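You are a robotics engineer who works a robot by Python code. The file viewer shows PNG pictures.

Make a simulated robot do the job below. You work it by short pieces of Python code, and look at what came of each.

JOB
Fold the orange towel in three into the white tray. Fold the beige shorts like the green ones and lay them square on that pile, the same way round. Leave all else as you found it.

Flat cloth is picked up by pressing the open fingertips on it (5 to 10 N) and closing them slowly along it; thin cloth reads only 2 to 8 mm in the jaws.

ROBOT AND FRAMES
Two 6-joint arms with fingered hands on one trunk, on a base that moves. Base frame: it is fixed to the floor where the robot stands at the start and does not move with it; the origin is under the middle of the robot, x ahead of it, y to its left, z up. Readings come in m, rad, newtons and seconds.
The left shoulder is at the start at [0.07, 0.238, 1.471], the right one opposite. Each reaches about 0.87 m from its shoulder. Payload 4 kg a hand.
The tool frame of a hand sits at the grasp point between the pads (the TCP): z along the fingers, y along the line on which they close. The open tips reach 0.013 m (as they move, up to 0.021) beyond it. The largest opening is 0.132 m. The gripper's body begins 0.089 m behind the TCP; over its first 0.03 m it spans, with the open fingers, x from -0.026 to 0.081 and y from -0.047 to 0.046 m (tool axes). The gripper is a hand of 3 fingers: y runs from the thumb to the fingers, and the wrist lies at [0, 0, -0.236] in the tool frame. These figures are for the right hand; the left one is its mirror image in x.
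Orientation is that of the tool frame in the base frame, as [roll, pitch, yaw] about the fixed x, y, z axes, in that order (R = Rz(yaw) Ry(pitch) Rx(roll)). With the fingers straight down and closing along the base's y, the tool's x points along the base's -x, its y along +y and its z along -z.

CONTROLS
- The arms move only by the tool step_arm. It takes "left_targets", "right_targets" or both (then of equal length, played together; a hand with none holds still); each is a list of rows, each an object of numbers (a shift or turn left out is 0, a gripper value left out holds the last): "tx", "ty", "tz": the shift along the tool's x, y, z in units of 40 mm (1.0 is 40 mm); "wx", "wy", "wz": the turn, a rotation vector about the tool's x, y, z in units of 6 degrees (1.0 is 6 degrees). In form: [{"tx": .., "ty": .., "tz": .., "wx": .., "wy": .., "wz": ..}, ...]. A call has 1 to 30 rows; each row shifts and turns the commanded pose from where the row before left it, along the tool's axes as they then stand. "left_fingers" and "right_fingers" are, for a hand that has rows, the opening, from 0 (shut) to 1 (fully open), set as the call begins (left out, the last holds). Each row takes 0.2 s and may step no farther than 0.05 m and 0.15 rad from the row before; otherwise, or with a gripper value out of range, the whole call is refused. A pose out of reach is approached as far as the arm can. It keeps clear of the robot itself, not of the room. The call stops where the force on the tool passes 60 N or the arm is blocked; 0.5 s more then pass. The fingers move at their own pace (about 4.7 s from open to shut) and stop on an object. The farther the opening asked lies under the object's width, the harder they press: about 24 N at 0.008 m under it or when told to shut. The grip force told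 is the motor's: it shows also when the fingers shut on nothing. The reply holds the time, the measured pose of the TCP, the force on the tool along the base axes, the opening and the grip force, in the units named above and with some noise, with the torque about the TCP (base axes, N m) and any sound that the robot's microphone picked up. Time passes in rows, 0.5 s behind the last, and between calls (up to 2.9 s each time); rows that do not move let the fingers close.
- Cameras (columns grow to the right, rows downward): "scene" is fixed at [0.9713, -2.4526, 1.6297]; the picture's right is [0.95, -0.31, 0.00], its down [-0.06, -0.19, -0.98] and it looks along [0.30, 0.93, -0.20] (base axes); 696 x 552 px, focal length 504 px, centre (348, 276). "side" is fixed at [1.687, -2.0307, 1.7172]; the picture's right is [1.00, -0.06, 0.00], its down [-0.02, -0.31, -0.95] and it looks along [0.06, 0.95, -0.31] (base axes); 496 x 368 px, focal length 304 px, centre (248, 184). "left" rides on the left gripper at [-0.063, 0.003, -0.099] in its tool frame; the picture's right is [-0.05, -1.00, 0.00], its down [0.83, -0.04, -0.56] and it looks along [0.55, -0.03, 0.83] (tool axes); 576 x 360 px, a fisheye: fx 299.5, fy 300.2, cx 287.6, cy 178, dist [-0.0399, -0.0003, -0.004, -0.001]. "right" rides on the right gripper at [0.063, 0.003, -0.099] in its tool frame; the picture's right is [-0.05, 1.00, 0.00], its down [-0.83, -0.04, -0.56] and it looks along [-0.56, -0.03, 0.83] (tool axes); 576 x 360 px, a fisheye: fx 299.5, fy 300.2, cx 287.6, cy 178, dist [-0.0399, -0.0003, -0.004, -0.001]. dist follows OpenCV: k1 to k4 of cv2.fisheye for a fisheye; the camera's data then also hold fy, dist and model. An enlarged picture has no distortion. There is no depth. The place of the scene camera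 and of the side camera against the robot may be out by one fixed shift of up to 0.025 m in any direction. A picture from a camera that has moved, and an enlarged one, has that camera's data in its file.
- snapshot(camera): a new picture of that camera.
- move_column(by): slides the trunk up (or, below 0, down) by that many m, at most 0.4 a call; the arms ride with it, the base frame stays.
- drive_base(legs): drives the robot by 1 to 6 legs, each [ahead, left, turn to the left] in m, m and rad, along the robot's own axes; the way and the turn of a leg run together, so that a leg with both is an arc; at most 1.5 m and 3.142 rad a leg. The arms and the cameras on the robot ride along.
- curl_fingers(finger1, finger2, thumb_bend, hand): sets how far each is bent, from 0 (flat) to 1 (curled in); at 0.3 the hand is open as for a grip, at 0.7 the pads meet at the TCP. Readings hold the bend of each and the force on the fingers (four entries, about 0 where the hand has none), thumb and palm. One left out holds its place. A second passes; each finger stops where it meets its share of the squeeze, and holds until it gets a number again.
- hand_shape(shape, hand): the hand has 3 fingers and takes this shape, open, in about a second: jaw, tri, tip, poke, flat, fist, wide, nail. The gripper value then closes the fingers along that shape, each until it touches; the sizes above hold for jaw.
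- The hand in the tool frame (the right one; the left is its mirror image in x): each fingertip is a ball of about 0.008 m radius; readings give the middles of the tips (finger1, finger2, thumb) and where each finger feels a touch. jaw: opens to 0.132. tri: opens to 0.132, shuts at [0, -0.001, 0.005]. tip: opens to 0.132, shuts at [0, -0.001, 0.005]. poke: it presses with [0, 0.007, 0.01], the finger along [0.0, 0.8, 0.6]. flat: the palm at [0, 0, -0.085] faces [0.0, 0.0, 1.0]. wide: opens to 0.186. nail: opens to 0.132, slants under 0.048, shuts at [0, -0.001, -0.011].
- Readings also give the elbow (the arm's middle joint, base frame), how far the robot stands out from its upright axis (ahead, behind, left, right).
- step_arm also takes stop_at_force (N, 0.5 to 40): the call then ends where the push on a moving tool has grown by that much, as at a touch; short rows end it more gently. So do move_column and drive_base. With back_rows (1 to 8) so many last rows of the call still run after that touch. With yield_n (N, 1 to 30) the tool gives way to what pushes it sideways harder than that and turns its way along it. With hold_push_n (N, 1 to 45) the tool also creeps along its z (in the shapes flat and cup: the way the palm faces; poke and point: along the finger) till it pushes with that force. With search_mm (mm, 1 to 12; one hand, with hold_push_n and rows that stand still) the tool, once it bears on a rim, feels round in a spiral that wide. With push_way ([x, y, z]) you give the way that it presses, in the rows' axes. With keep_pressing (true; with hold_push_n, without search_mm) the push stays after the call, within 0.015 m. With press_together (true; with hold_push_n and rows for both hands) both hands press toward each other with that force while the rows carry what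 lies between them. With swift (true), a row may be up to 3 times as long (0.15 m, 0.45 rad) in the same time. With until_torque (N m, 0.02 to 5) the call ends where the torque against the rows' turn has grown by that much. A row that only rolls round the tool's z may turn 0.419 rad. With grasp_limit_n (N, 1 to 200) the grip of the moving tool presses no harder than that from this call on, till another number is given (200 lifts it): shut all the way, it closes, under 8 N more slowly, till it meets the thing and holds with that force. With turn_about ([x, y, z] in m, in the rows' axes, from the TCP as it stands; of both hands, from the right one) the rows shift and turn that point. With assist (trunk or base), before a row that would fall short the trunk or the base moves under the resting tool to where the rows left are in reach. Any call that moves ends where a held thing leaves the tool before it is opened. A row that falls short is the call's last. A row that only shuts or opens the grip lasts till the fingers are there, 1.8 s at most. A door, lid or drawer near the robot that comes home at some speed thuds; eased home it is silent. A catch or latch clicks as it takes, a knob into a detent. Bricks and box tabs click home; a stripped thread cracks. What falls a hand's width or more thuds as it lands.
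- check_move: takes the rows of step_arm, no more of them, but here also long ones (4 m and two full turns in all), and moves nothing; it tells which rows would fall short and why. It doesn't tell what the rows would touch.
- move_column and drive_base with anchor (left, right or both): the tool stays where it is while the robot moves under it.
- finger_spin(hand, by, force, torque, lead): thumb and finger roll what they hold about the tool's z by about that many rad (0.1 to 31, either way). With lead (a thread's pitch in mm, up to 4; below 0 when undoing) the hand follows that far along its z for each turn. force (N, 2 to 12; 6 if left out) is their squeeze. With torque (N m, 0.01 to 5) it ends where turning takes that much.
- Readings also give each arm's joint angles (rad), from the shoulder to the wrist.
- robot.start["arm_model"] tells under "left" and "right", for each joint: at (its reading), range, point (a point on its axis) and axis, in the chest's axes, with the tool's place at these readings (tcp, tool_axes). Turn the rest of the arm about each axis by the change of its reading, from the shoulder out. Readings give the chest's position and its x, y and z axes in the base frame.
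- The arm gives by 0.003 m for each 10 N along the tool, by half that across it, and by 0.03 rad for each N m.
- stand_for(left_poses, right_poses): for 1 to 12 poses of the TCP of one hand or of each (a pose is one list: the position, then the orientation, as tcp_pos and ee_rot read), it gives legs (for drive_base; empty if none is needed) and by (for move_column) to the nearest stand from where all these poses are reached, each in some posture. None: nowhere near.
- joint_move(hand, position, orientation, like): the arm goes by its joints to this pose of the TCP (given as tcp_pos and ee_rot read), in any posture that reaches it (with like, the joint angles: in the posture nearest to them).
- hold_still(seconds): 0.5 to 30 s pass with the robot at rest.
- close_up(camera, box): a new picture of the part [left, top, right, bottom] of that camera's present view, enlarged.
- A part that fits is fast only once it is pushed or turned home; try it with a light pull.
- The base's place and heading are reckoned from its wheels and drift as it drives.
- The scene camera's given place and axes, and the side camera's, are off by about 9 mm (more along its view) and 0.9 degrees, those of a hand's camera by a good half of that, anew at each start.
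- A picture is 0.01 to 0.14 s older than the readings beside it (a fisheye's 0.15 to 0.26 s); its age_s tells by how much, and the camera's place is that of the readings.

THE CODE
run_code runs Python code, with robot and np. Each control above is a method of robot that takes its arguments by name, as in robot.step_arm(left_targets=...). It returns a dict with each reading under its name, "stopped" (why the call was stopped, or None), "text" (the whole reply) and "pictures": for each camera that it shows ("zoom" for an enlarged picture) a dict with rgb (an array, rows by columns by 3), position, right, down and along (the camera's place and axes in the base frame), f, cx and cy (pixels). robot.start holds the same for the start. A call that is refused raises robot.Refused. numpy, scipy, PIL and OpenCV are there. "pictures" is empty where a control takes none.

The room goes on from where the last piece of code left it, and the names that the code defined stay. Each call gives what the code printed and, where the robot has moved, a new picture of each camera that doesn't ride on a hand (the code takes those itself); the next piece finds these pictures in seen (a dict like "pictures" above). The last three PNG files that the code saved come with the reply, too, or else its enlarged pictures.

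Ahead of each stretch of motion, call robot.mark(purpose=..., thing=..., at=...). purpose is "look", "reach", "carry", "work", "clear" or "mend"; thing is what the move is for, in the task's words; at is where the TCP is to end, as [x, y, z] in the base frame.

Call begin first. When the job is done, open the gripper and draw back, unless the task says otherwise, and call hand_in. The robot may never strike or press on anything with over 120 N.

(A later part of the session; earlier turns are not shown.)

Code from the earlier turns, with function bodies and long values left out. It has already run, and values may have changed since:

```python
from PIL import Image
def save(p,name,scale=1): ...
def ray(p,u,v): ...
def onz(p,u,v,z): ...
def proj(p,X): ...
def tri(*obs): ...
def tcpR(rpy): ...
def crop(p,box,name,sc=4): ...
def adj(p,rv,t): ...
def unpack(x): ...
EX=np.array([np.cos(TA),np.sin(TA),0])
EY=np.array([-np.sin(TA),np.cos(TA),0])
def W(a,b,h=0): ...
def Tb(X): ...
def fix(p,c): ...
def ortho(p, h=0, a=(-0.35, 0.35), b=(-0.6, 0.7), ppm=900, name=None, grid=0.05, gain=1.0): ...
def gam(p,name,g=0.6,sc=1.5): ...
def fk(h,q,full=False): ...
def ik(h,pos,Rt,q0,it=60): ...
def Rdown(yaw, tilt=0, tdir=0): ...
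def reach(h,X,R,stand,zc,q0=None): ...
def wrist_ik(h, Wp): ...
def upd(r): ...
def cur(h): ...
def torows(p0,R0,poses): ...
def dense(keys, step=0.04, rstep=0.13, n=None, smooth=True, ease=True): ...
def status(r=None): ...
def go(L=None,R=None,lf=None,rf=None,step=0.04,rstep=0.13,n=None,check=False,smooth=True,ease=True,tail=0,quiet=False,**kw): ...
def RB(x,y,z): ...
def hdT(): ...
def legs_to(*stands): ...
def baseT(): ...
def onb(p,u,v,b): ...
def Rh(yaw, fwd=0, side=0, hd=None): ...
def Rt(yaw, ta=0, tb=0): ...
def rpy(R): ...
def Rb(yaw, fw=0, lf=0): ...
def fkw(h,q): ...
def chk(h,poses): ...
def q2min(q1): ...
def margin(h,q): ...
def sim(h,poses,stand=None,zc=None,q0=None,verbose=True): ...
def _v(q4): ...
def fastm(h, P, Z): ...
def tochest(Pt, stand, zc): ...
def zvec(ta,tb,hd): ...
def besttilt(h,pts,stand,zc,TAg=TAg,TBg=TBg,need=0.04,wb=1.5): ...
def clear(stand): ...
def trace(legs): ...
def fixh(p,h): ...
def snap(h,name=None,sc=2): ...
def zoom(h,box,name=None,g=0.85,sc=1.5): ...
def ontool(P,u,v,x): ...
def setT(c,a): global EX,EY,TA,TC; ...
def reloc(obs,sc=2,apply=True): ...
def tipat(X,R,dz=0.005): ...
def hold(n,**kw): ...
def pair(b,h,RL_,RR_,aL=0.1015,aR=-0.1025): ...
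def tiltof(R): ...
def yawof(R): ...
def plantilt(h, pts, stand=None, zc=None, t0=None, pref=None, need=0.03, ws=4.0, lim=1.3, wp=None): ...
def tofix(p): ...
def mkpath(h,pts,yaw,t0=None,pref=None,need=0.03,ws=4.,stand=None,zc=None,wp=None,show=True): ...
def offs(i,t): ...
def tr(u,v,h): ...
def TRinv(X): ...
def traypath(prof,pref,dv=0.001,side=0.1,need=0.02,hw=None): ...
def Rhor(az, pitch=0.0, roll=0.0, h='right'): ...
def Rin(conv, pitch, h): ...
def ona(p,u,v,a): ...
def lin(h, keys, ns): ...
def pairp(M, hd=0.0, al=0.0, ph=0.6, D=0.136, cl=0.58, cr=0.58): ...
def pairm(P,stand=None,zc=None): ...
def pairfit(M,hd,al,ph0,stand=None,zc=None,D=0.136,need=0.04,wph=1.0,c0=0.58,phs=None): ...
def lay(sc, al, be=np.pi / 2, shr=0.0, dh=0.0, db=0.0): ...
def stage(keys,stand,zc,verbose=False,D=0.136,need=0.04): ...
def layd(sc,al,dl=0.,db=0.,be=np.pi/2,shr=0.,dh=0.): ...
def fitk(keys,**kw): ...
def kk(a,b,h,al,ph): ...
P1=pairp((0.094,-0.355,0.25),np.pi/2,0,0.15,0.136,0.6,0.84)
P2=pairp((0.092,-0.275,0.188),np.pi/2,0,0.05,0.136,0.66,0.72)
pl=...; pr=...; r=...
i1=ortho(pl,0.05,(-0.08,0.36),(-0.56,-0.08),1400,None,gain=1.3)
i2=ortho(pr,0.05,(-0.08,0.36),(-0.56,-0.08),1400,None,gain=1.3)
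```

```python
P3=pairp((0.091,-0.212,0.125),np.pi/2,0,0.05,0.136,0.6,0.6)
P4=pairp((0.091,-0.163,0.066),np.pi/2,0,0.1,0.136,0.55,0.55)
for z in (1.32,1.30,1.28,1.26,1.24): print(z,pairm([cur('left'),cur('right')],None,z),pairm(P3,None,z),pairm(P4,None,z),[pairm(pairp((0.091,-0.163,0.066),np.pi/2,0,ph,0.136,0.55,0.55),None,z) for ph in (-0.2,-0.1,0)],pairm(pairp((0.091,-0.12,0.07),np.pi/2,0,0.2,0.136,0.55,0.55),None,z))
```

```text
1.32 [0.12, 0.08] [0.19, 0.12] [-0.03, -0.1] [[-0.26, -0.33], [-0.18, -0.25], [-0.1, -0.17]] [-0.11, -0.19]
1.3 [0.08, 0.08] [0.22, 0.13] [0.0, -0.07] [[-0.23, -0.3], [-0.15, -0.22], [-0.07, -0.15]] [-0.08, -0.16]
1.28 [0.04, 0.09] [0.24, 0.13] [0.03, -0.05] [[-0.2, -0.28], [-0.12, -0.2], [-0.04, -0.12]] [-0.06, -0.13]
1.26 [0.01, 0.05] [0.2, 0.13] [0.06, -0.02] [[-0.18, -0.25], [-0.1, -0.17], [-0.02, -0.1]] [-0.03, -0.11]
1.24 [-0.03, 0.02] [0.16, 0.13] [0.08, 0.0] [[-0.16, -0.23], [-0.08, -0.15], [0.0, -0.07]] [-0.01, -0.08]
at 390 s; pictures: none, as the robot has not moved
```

```python
robot.mark(purpose='work',thing='beige shorts',at=[float(x) for x in cur('left')[0]])
r=upd(robot.move_column(by=-0.2,anchor='both')); print(r['text'][:300]); status()
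for ph in (0.15,0.2,0.25,0.3,0.4):
    print(ph,[pairm(pairp((0.091,-0.163,0.064),np.pi/2,0,ph,0.136,c,c)) for c in (0.4,0.5,0.6)],[pairm(pairp((0.091,-0.115,0.07),np.pi/2,0,ph,0.136,c,c)) for c in (0.4,0.5,0.6)])
```

```text
clock: 393.7
left_tcp_pos: [0.5083, 0.01, 0.9881]
left_ee_rot: [3.079, 0.658, -3.042]
left_ft_force: [-0.2, -0.5, 0.2]
left_ft_torque: [0.06, 0.01, 0.02]
left_width: 0.0
left_grip_force: 24.4
left_shape: jaw
left_bend: [0.71, 0.71, 0.69]
left_finger forces: [0.0, 0.0, 0.1, 0.0, 0.1, 0.0]
left_finger
l T [ 0.0249 -0.2739  0.1881] F [-0.2 -0.5  0.2] w 0.0 g 24.4 q [ 0.57  0.06  0.    1.55  0.78 -1.95  0.34]
r T [ 0.1593 -0.275   0.189 ] F [-0.4 -0.3 -0.1] w 0.0 g 24.4 q [ 0.6  -0.17  0.    1.47  0.61 -1.9   0.29]
base [0.6885, -0.5424, 1.683] chest z 1.2891 stopped None t 393.7
0.15 [[0.08, -0.01], [0.06, -0.02], [0.04, -0.03]] [[-0.1, -0.19], [-0.11, -0.19], [-0.13, -0.2]]
0.2 [[0.11, 0.02], [0.1, 0.02], [0.07, -0.0]] [[-0.06, -0.15], [-0.08, -0.16], [-0.1, -0.17]]
0.25 [[0.15, 0.06], [0.13, 0.05], [0.1, 0.03]] [[-0.02, -0.11], [-0.04, -0.12], [-0.07, -0.14]]
0.3 [[0.18, 0.06], [0.16, 0.08], [0.13, 0.06]] [[0.01, -0.08], [-0.01, -0.09], [-0.04, -0.11]]
0.4 [[0.2, 0.02], [0.22, 0.07], [0.19, 0.11]] [[0.08, -0.01], [0.06, -0.02], [0.02, -0.05]]
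at 394 s; pictures: scene, side
```

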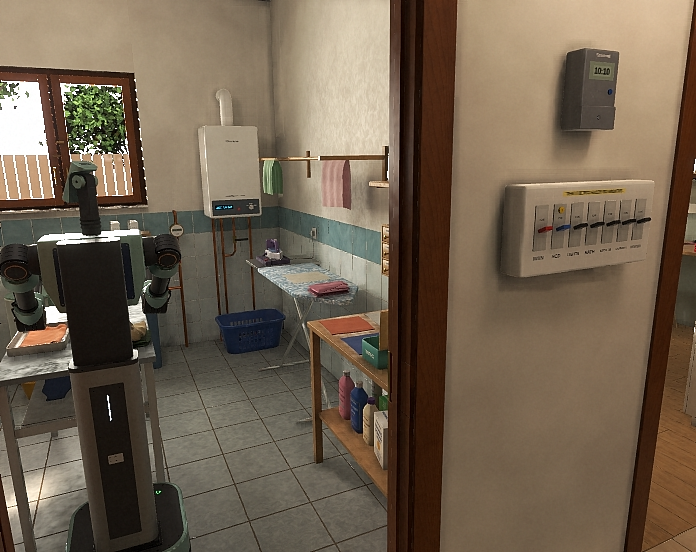

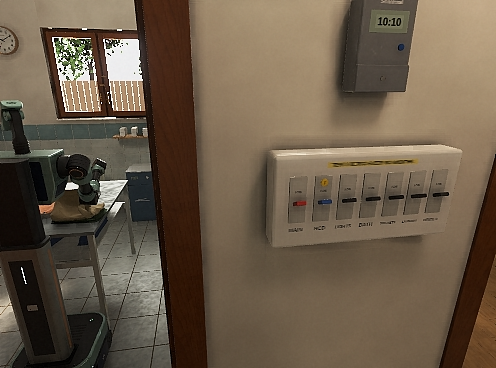

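```python
P3=pairp((0.091,-0.212,0.13),np.pi/2,0,0.12,0.136,0.58,0.6)
P4=pairp((0.091,-0.172,0.07),np.pi/2,0,0.22,0.136,0.5,0.5)
r=go([P3[0],P4[0]],[P3[1],P4[1]],check=True)
if 'fall short' not in r['text']:
    robot.mark(purpose='work',thing='beige shorts',at=[float(x) for x in P4[0][0]])
    r=go([P3[0],P4[0]],[P3[1],P4[1]],step=0.018)
    p=zoom('side',[50,160,120,230],'a.png',0.8,1.5)
    pl=snap('left','l.png'); pr=snap('right','r.png')
```

```text
5 rows: every row is in reach
left fingertips at the last pose, as now bent (base frame): [[0.504, 0.117, 0.873], [0.483, 0.116, 0.861], [0.495, 0.103, 0.865]]
right fingertips at the last pose, as now bent (base frame): [[0.613, 0.132, 0.87], [0.633, 0.137, 0.859], [0.626, 0.12, 0.862]]
left err [ 0.  -0.  -0.7] rot 0.007
right err [ 0.5 -0.2 -1. ] rot 0.004
l T [ 0.023  -0.172   0.0693] F [ 0.  -0.6  0.9] w 0.0 g 24.5 q [ 0.71 -0.01  0.    0.98  0.49 -1.46 -0.02]
r T [ 0.1595 -0.1722  0.069 ] F [-0.8 -0.2  1.1] w 0.0 g 24.1 q [ 0.8  -0.19  0.    0.8   0.36 -1.36  0.01]
base [0.6885, -0.5424, 1.683] chest z 1.289 stopped None t 396.4
at 396 s; pictures: scene, side, a.png, l.png, r.png
```

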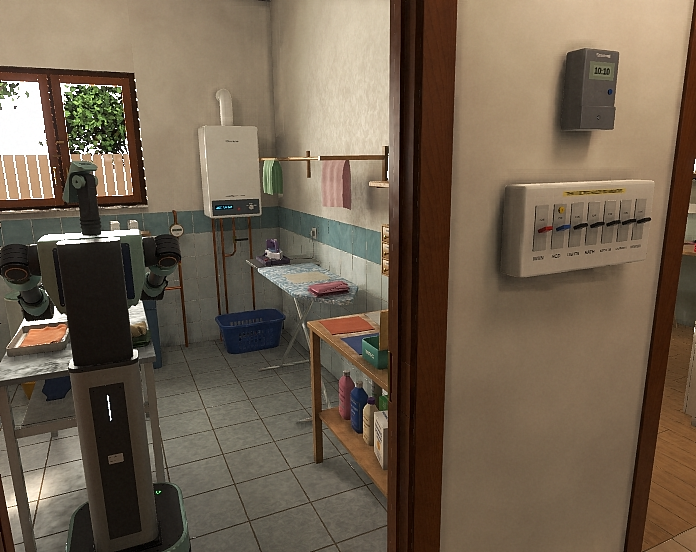

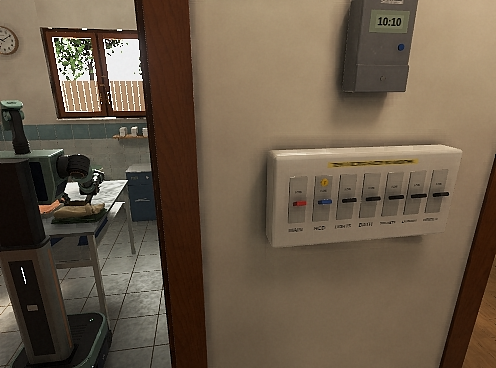

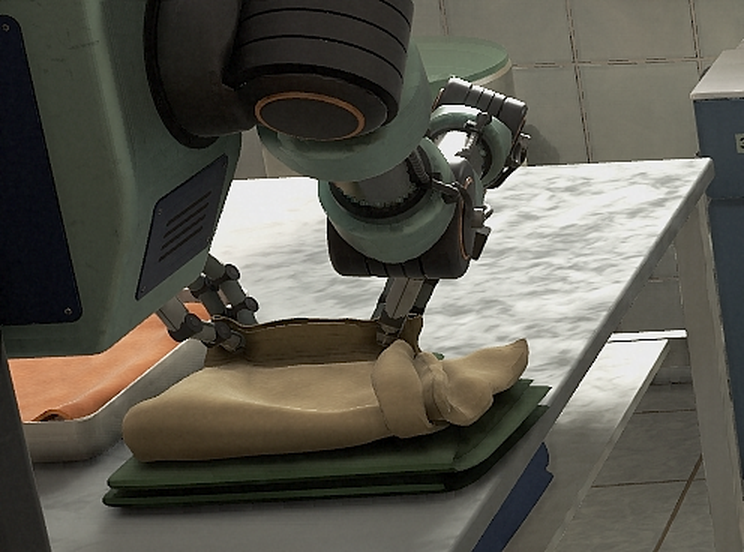

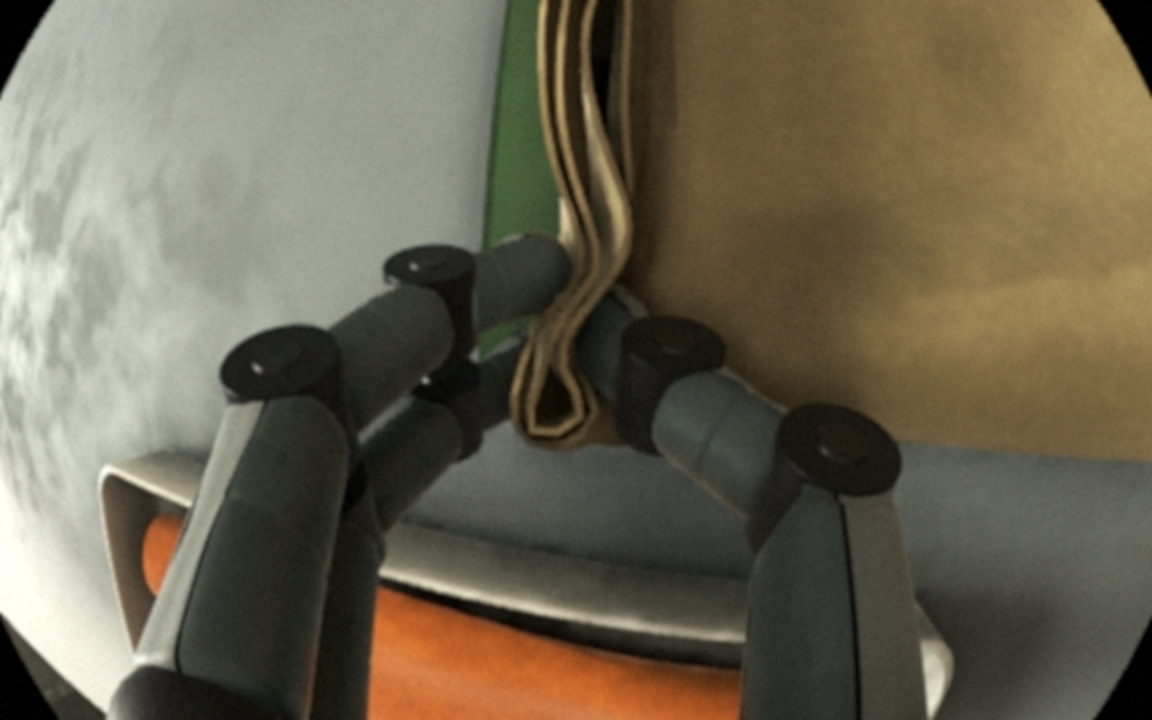

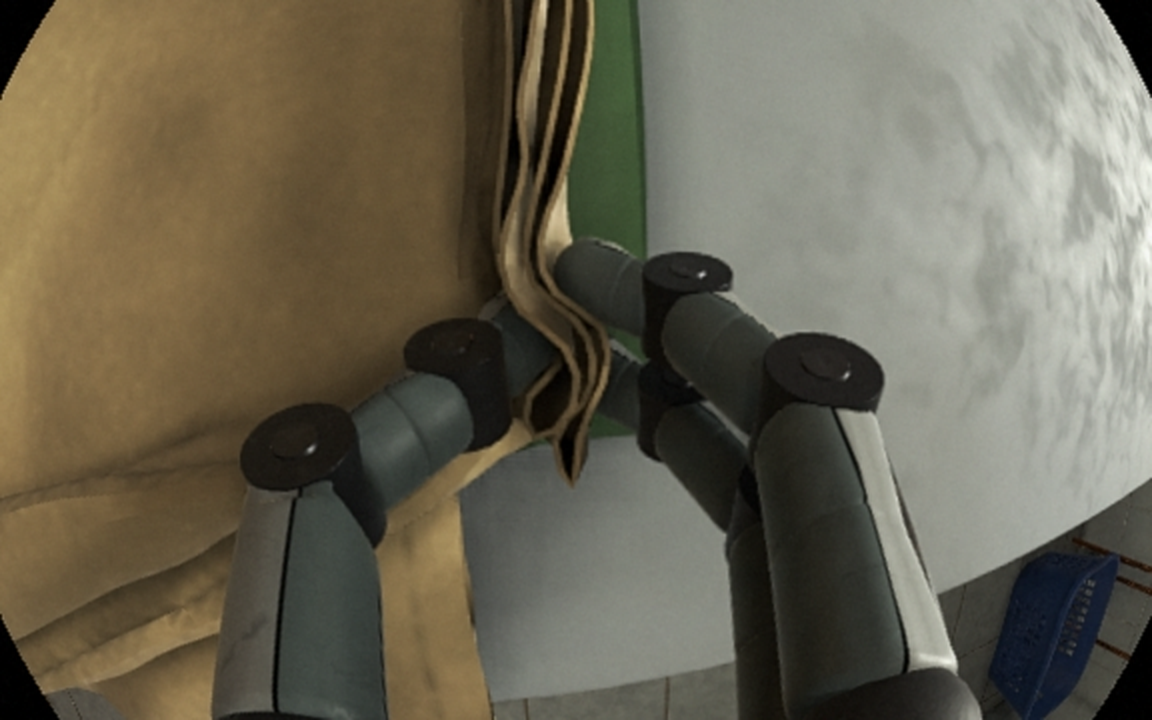

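```python
p=zoom('side',[56,194,112,226],'a.png',0.7,2.2)
print(p['rgb'].shape)
for nm,X in {'g fold 0':(-0.002,-0.412,0.03),'g fold .27':(0.275,-0.412,0.03),'b-.38':(0.0,-0.38,0.05),'b-.36':(0.0,-0.36,0.05),'b-.40':(0.0,-0.40,0.05),'a.2':(0.2,-0.38,0.05),'a.25':(0.25,-0.38,0.05),'grip':(0.023,-0.172,0.069)}.items():
    print(nm,(proj(p,W(*X)[None])[0]*2.2).round())
i1=ortho(pl,0.05,(-0.08,0.36),(-0.56,-0.08),1400,None,gain=1.3)
i2=ortho(pr,0.05,(-0.08,0.36),(-0.56,-0.08),1400,None,gain=1.3)
Image.fromarray(np.hstack([i1,i2])).save('o.png')
```

```text
(368, 496, 3)
g fold 0 [-22. 606.]
g fold .27 [849. 543.]
b-.38 [ 10. 513.]
b-.36 [ 32. 490.]
b-.40 [-14. 537.]
a.2 [635. 469.]
a.25 [788. 459.]
grip [284. 237.]
at 396 s; pictures: a.png, o.png
```

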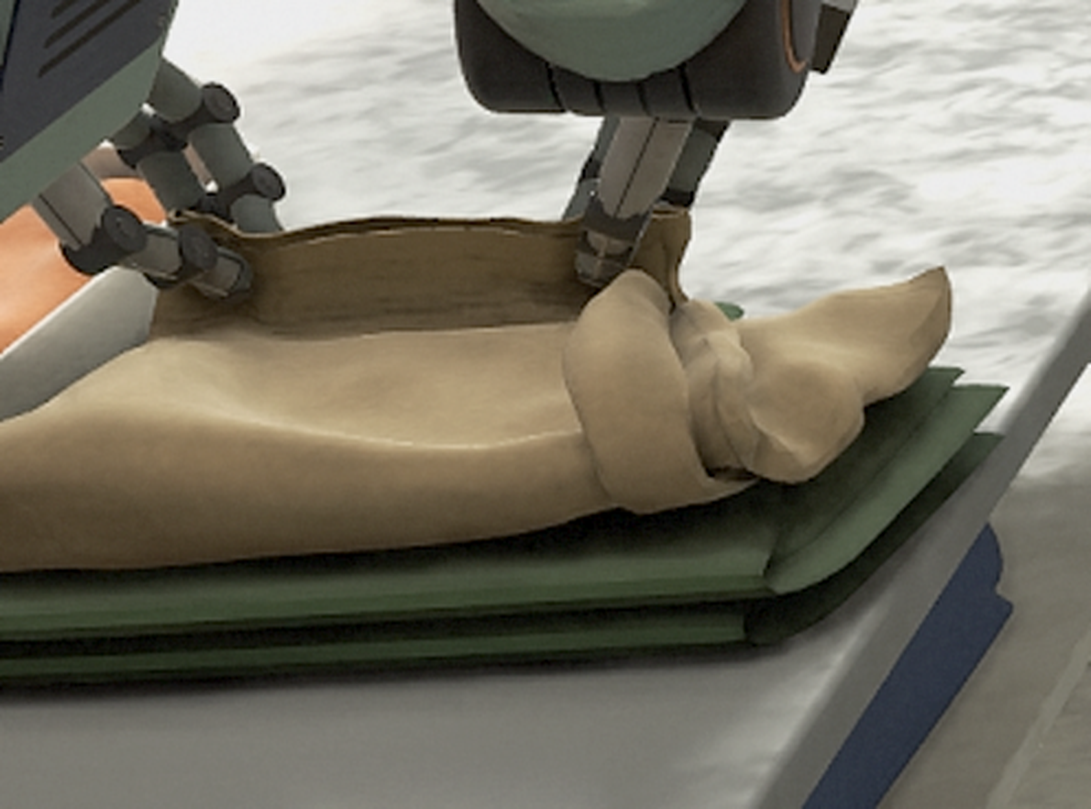

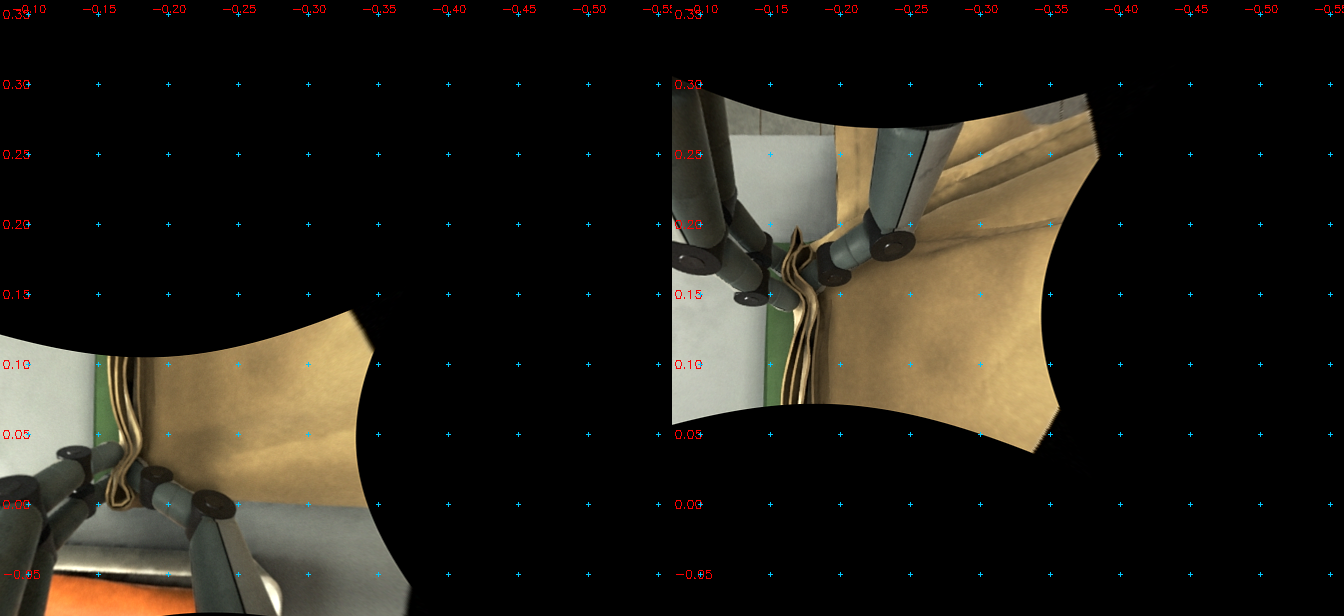

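```python
def thumbpos(P,w):
    return [Tb(p+R@np.array([0,-(w/2+0.009),0.007])).round(3) for p,R in P]
Q1=pairp((0.091,-0.148,0.075),np.pi/2,0,0.33,0.136,0.5,0.5)
Q2=pairp((0.091,-0.118,0.082),np.pi/2,0,0.42,0.136,0.48,0.45)
Q3=pairp((0.095,-0.125,0.13),np.pi/2,0,0.35,0.15,0.48,0.45)
Q4=pairp((0.11,-0.22,0.20),np.pi/2,0,0.1,0.2,0.5,0.55)
print(thumbpos(P4,0),thumbpos(Q1,0.024),thumbpos(Q2,0.044),thumbpos(Q3,0.044))
print([pairm(Q) for Q in (Q1,Q2,Q3,Q4)])
r=go([Q[0] for Q in (Q1,Q2,Q3,Q4)],[Q[1] for Q in (Q1,Q2,Q3,Q4)],check=True,step=0.015)
```

```text
[array([ 0.026, -0.179,  0.062]), array([ 0.156, -0.179,  0.062])] [array([ 0.026, -0.166,  0.062]), array([ 0.156, -0.166,  0.062])] [array([ 0.026, -0.144,  0.064]), array([ 0.156, -0.144,  0.064])] [array([ 0.023, -0.152,  0.114]), array([ 0.167, -0.152,  0.113])]
[[0.14, 0.06], [0.1, 0.02], [0.14, 0.07], [0.07, 0.12]]
17 rows: every row is in reach
left fingertips at the last pose, as now bent (base frame): [[0.498, 0.068, 1.003], [0.477, 0.066, 0.99], [0.489, 0.053, 0.997]]
right fingertips at the last pose, as now bent (base frame): [[0.67, 0.093, 1.002], [0.69, 0.096, 0.989], [0.683, 0.079, 0.995]]
at 396 s; pictures: scene, side
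```

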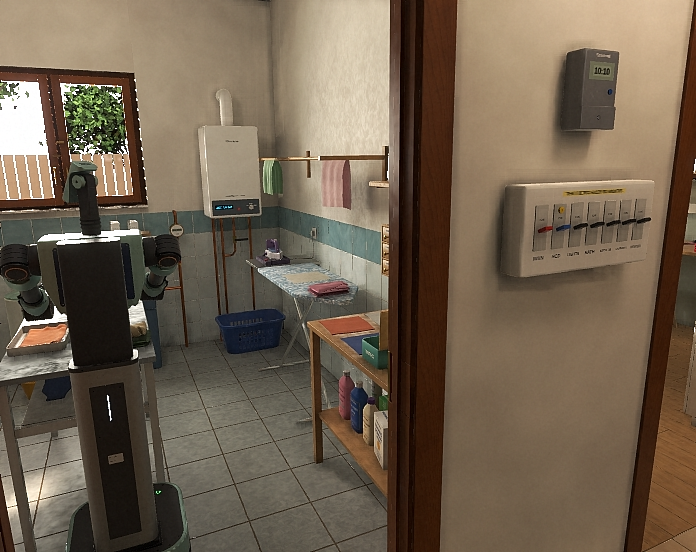

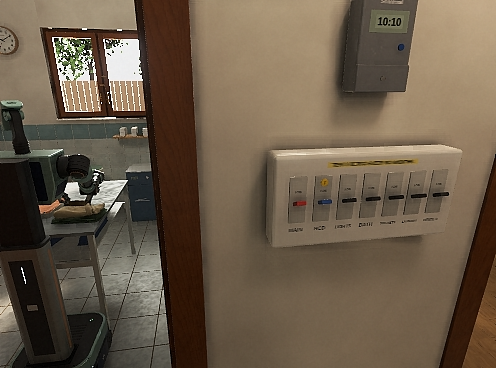

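```python
robot.mark(purpose='clear',thing='beige shorts',at=[float(x) for x in Q2[0][0]])
keys={'left':[cur('left'),Q1[0],Q2[0]],'right':[cur('right'),Q1[1],Q2[1]]}
D=dense(keys,0.04,0.13,9,True,True)
rows={h:[{'tx':0.}]*2+torows(*cur(h),D[h]) for h in D}
r=upd(robot.step_arm(left_targets=rows['left'],right_targets=rows['right'],left_fingers=0.35,right_fingers=0.35)); status()
p=zoom('side',[52,190,112,226],'a.png',0.7,2.0)
pl=snap('left','l.png'); pr=snap('right','r.png')
```

```text
l T [ 0.0225 -0.1182  0.0825] F [-0.2  0.   0.9] w 0.0461 g 0.1 q [ 0.78 -0.02  0.    0.87  0.48 -1.25 -0.13]
r T [ 0.1592 -0.1184  0.0818] F [-0.4 -0.3  0.5] w 0.0455 g 0.1 q [ 0.87 -0.2   0.    0.68  0.31 -1.13 -0.07]
base [0.6885, -0.5424, 1.683] chest z 1.289 stopped None t 400.4
at 400 s; pictures: scene, side, a.png, l.png, r.png
```

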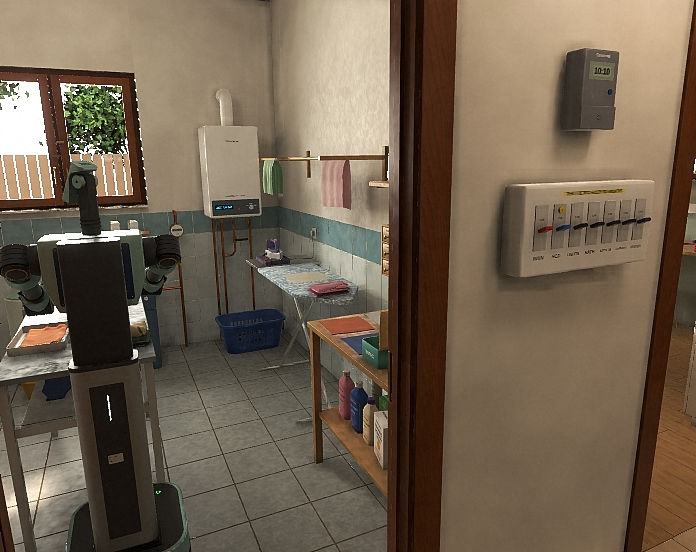

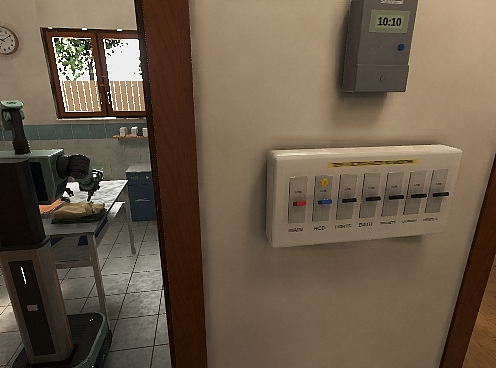

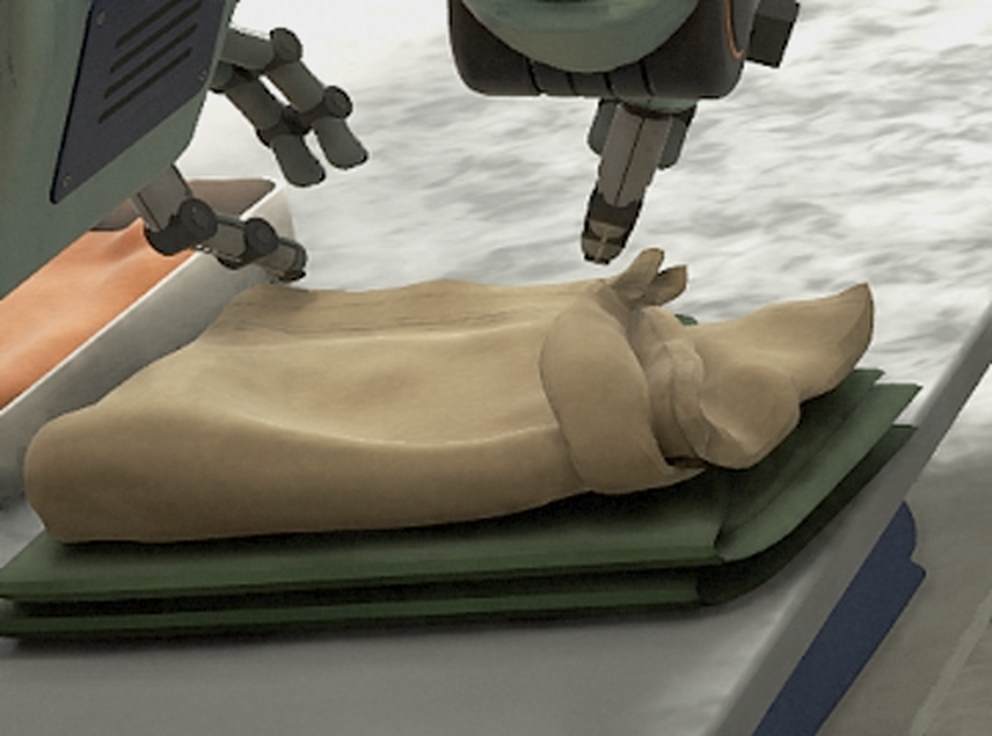

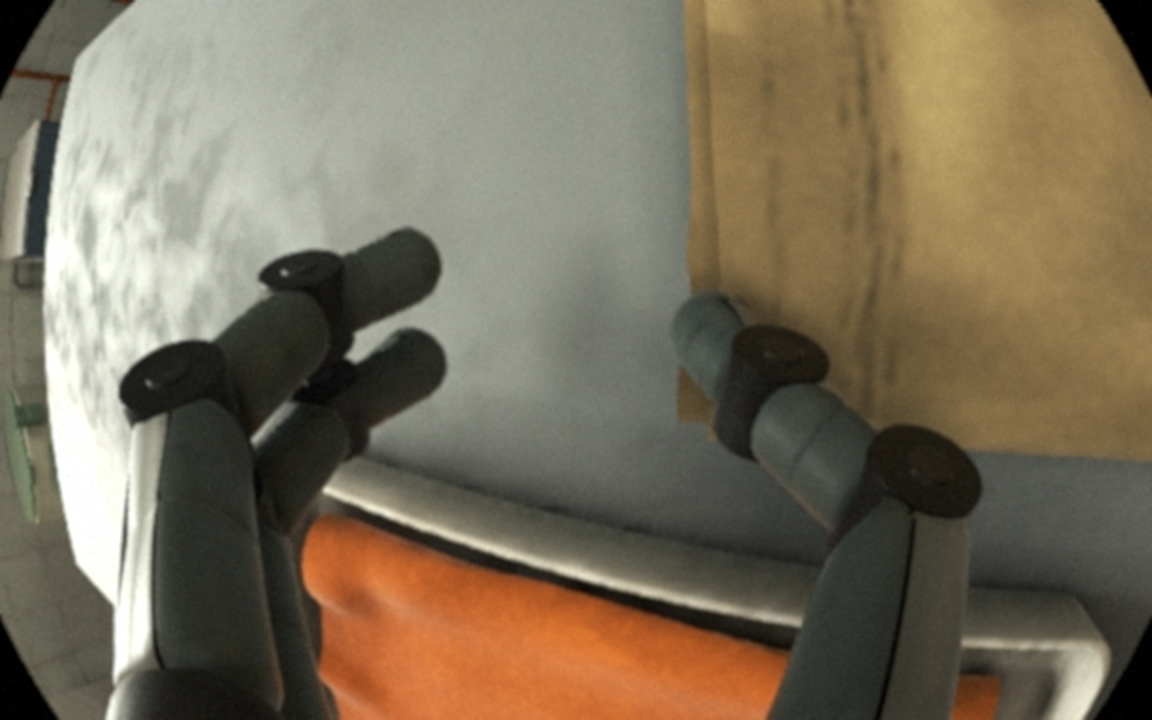

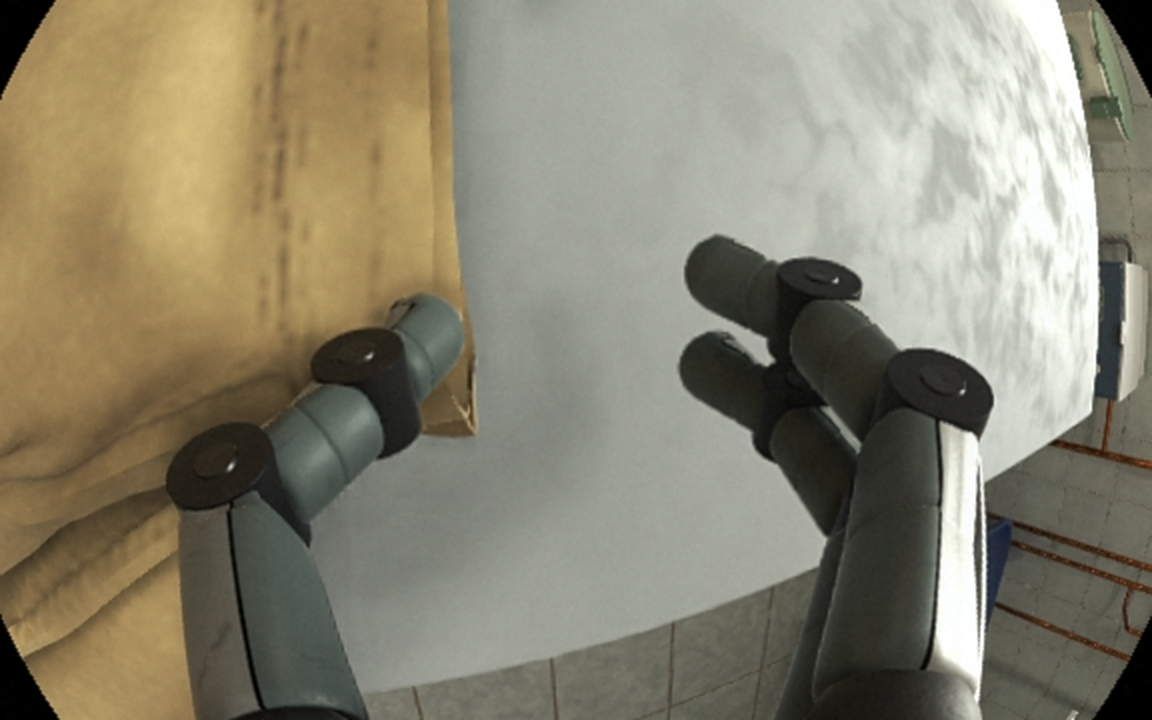

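```python
def campose(h,P):
    p,R=P; s=1 if h=='right' else -1
    c=p+R@np.array([0.063*s,0.003,-0.099]); al=R@np.array([-0.556*s,-0.03,0.83])
    return Tb(c).round(3), np.array([al@EX,al@EY,al[2]]).round(2)
print(campose('right',cur('right')),campose('left',cur('left')))
R=cur('right')[1]; print(np.array([[R[:,i]@EX,R[:,i]@EY,R[2,i]] for i in range(3)]).round(2))
```

```text
(array([ 0.146, -0.163,  0.19 ]), array([ 0.14,  0.38, -0.92])) (array([ 0.033, -0.163,  0.191]), array([-0.11,  0.37, -0.92]))
[[-0.9  -0.17  0.4 ]
 [ 0.    0.91  0.41]
 [-0.44  0.37 -0.82]]
at 400 s; pictures: none, as the robot has not moved
```

```python
def one(h,T,ph,c,hd=np.pi/2):
    return pairp(T,hd,0,ph,0.0,c,c)[0 if h=='left' else 1]
L1=one('left',(0.022,-0.13,0.135),0.35,0.48); L2=one('left',(0.05,-0.255,0.215),0.2,0.72)
R1=one('right',(0.17,-0.13,0.135),0.35,0.5); R2=one('right',(0.30,-0.32,0.19),0.1,0.9)
print(pairm([L2,R2]),campose('left',L2),campose('right',R2))
r=go([L1,L2],[R1,R2],check=True)
```

```text
[0.15, 0.2] (array([ 0.032, -0.275,  0.329]), array([ 0.13,  0.17, -0.98])) (array([ 0.338, -0.328,  0.301]), array([-0.3 ,  0.07, -0.95]))
10 rows: every row is in reach
left fingertips at the last pose, as now bent (base frame): [[0.538, 0.063, 1.025], [0.52, 0.064, 1.01], [0.537, 0.002, 1.006]]
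right fingertips at the last pose, as now bent (base frame): [[0.771, 0.032, 1.0], [0.786, 0.036, 0.981], [0.788, -0.028, 0.985]]
at 400 s; pictures: scene, side
```

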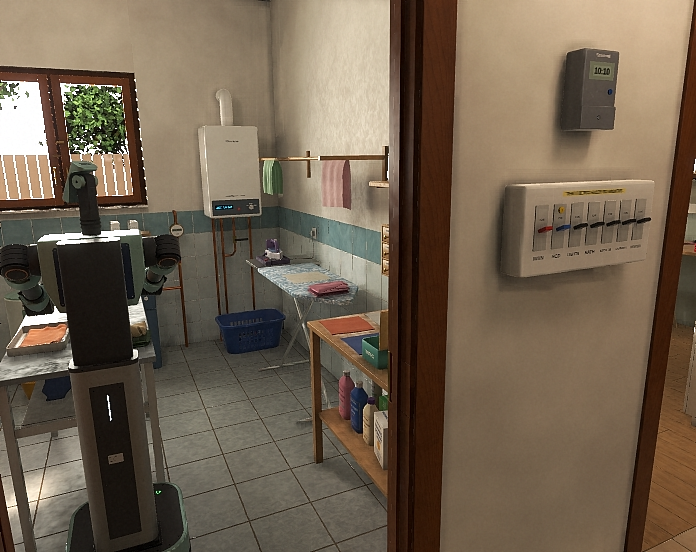

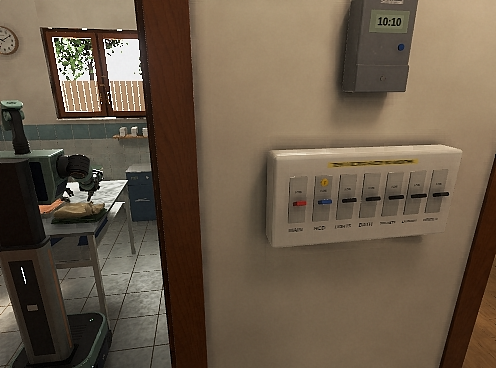

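```python
R1=one('right',(0.18,-0.135,0.14),0.35,0.52); R2=one('right',(0.335,-0.33,0.135),0.1,1.1)
print(pairm([L2,R2]),campose('right',R2))
r=go([L1,L2],[R1,R2],check=True)
if 'fall short' not in r['text']:
    robot.mark(purpose='clear',thing='beige shorts',at=[float(x) for x in R2[0]])
    r=go([L1,L2],[R1,R2],step=0.03)
    pl=snap('left','l.png'); pr=snap('right','r.png')
    i1=ortho(pl,0.05,(-0.08,0.36),(-0.52,-0.08),1400,None,gain=1.2)
    i2=ortho(pr,0.05,(-0.08,0.36),(-0.52,-0.08),1400,None,gain=1.2)
    Image.fromarray(np.hstack([i1,i2])).save('o.png')
```

```text
[0.15, 0.3] (array([ 0.395, -0.337,  0.236]), array([-0.49,  0.06, -0.87]))
10 rows: every row is in reach
left fingertips at the last pose, as now bent (base frame): [[0.538, 0.063, 1.025], [0.52, 0.064, 1.01], [0.537, 0.002, 1.006]]
right fingertips at the last pose, as now bent (base frame): [[0.809, 0.027, 0.947], [0.819, 0.031, 0.926], [0.824, -0.033, 0.93]]
left err [ 0.1 -0.2 -0.2] rot 0.003
right err [0.5 0.4 1. ] rot 0.004
l T [ 0.0501 -0.2552  0.2148] F [-0.1  0.   0.7] w 0.0461 g 0.0 q [ 0.57  0.03  0.    1.6   0.78 -1.85  0.29]
r T [ 0.3355 -0.3296  0.136 ] F [-0.3  0.   0.6] w 0.0455 g 0.1 q [ 0.36  0.41  0.    1.35  1.5  -1.7  -0.01]
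base [0.6885, -0.5424, 1.683] chest z 1.289 stopped None t 403.4
at 403 s; pictures: scene, side, l.png, r.png, o.png
```

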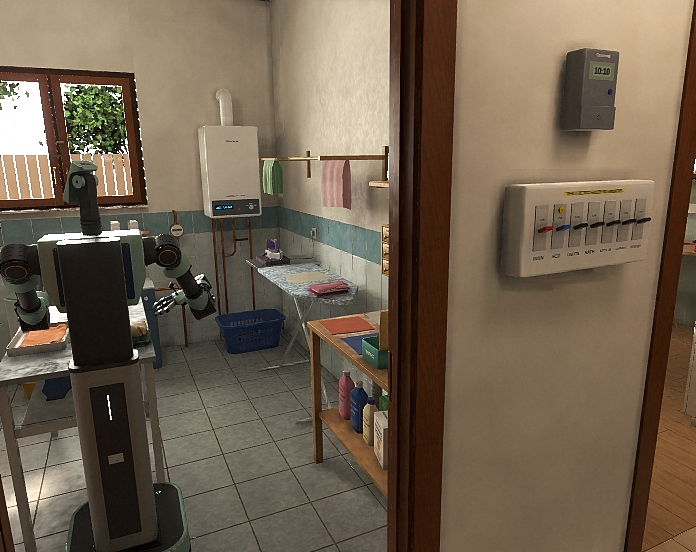

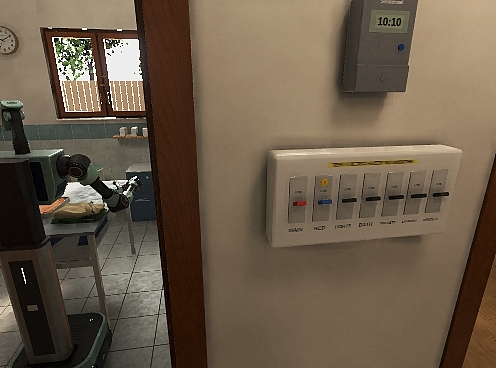

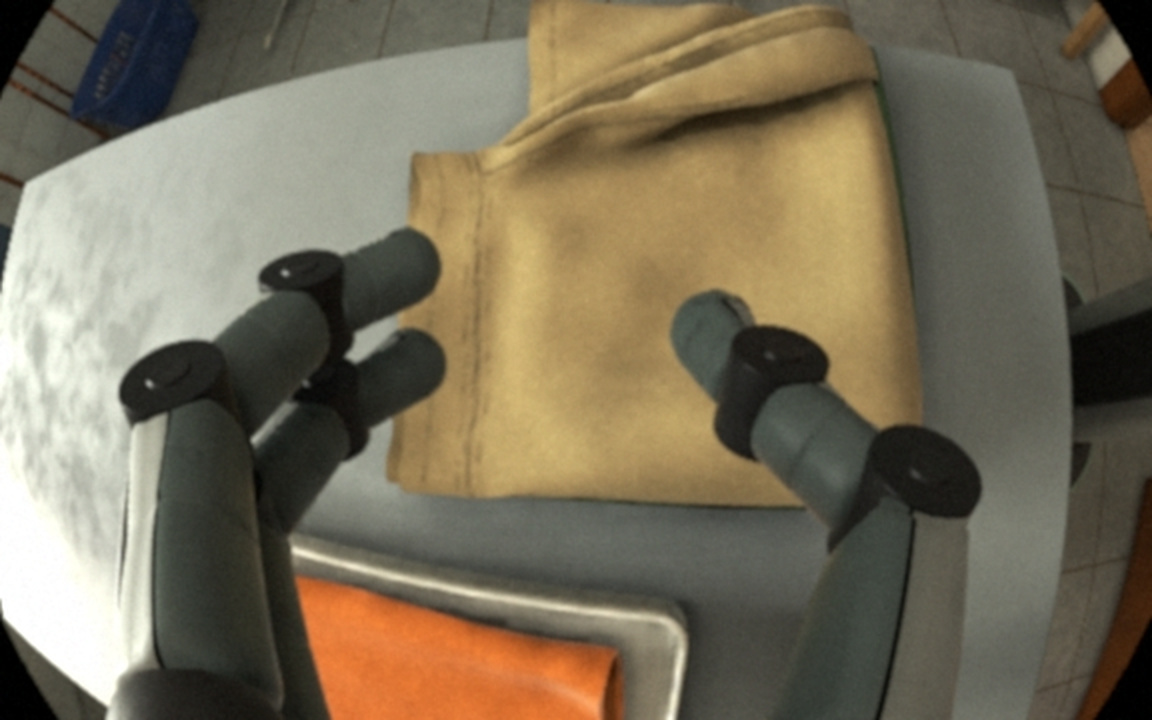

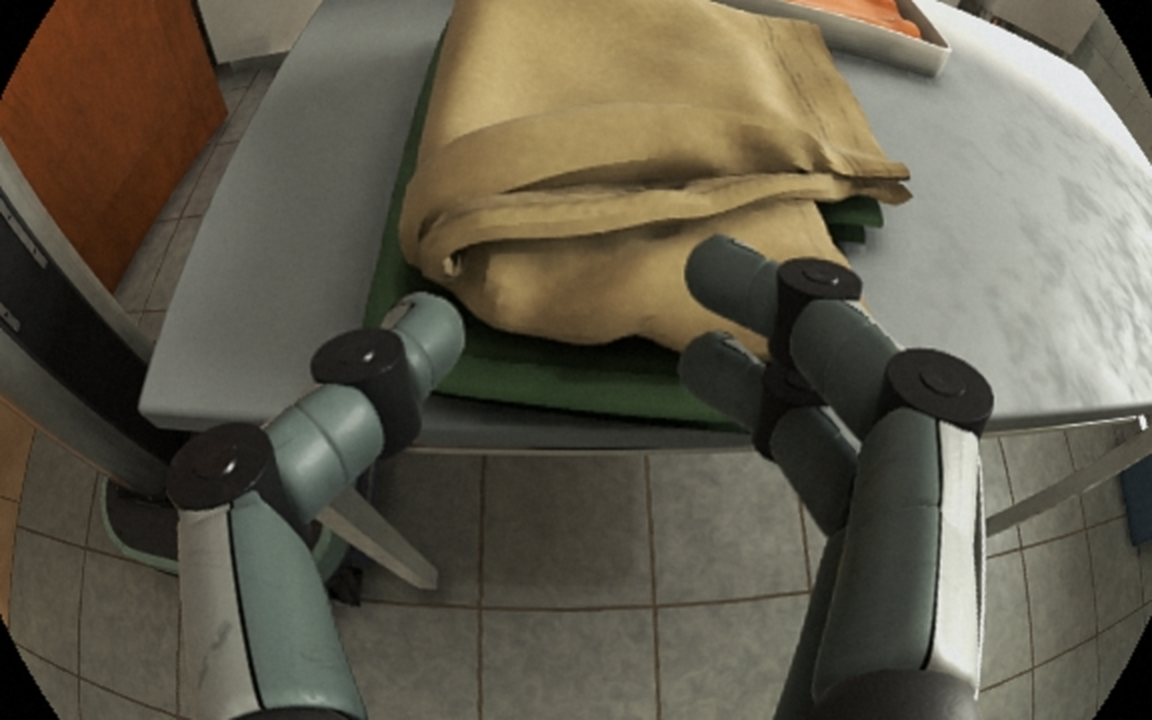

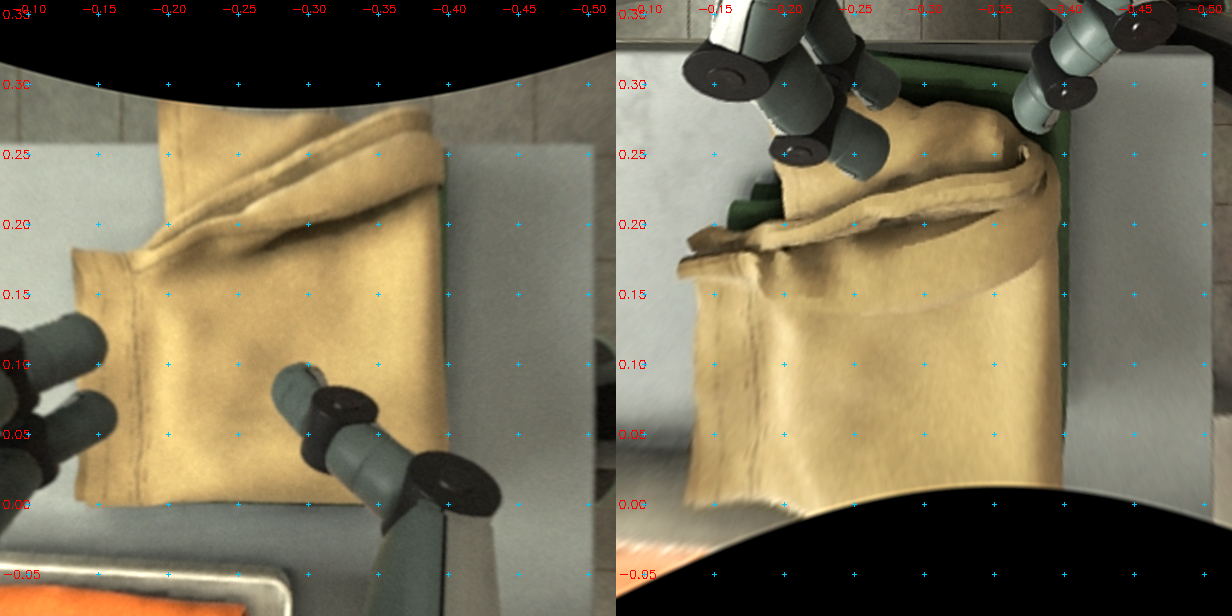

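```python
zr=zoom('right',[180,30,470,215],'zr.png',0.75,2.2)
zl=zoom('left',[190,0,460,120],'zl.png',0.75,2.2)
zs=zoom('side',[72,192,112,226],'a.png',0.65,2.0)
print(zr['rgb'].shape,zl['rgb'].shape)
```

```text
(576, 576, 3) (576, 576, 3)
at 403 s; pictures: zr.png, zl.png, a.png
```

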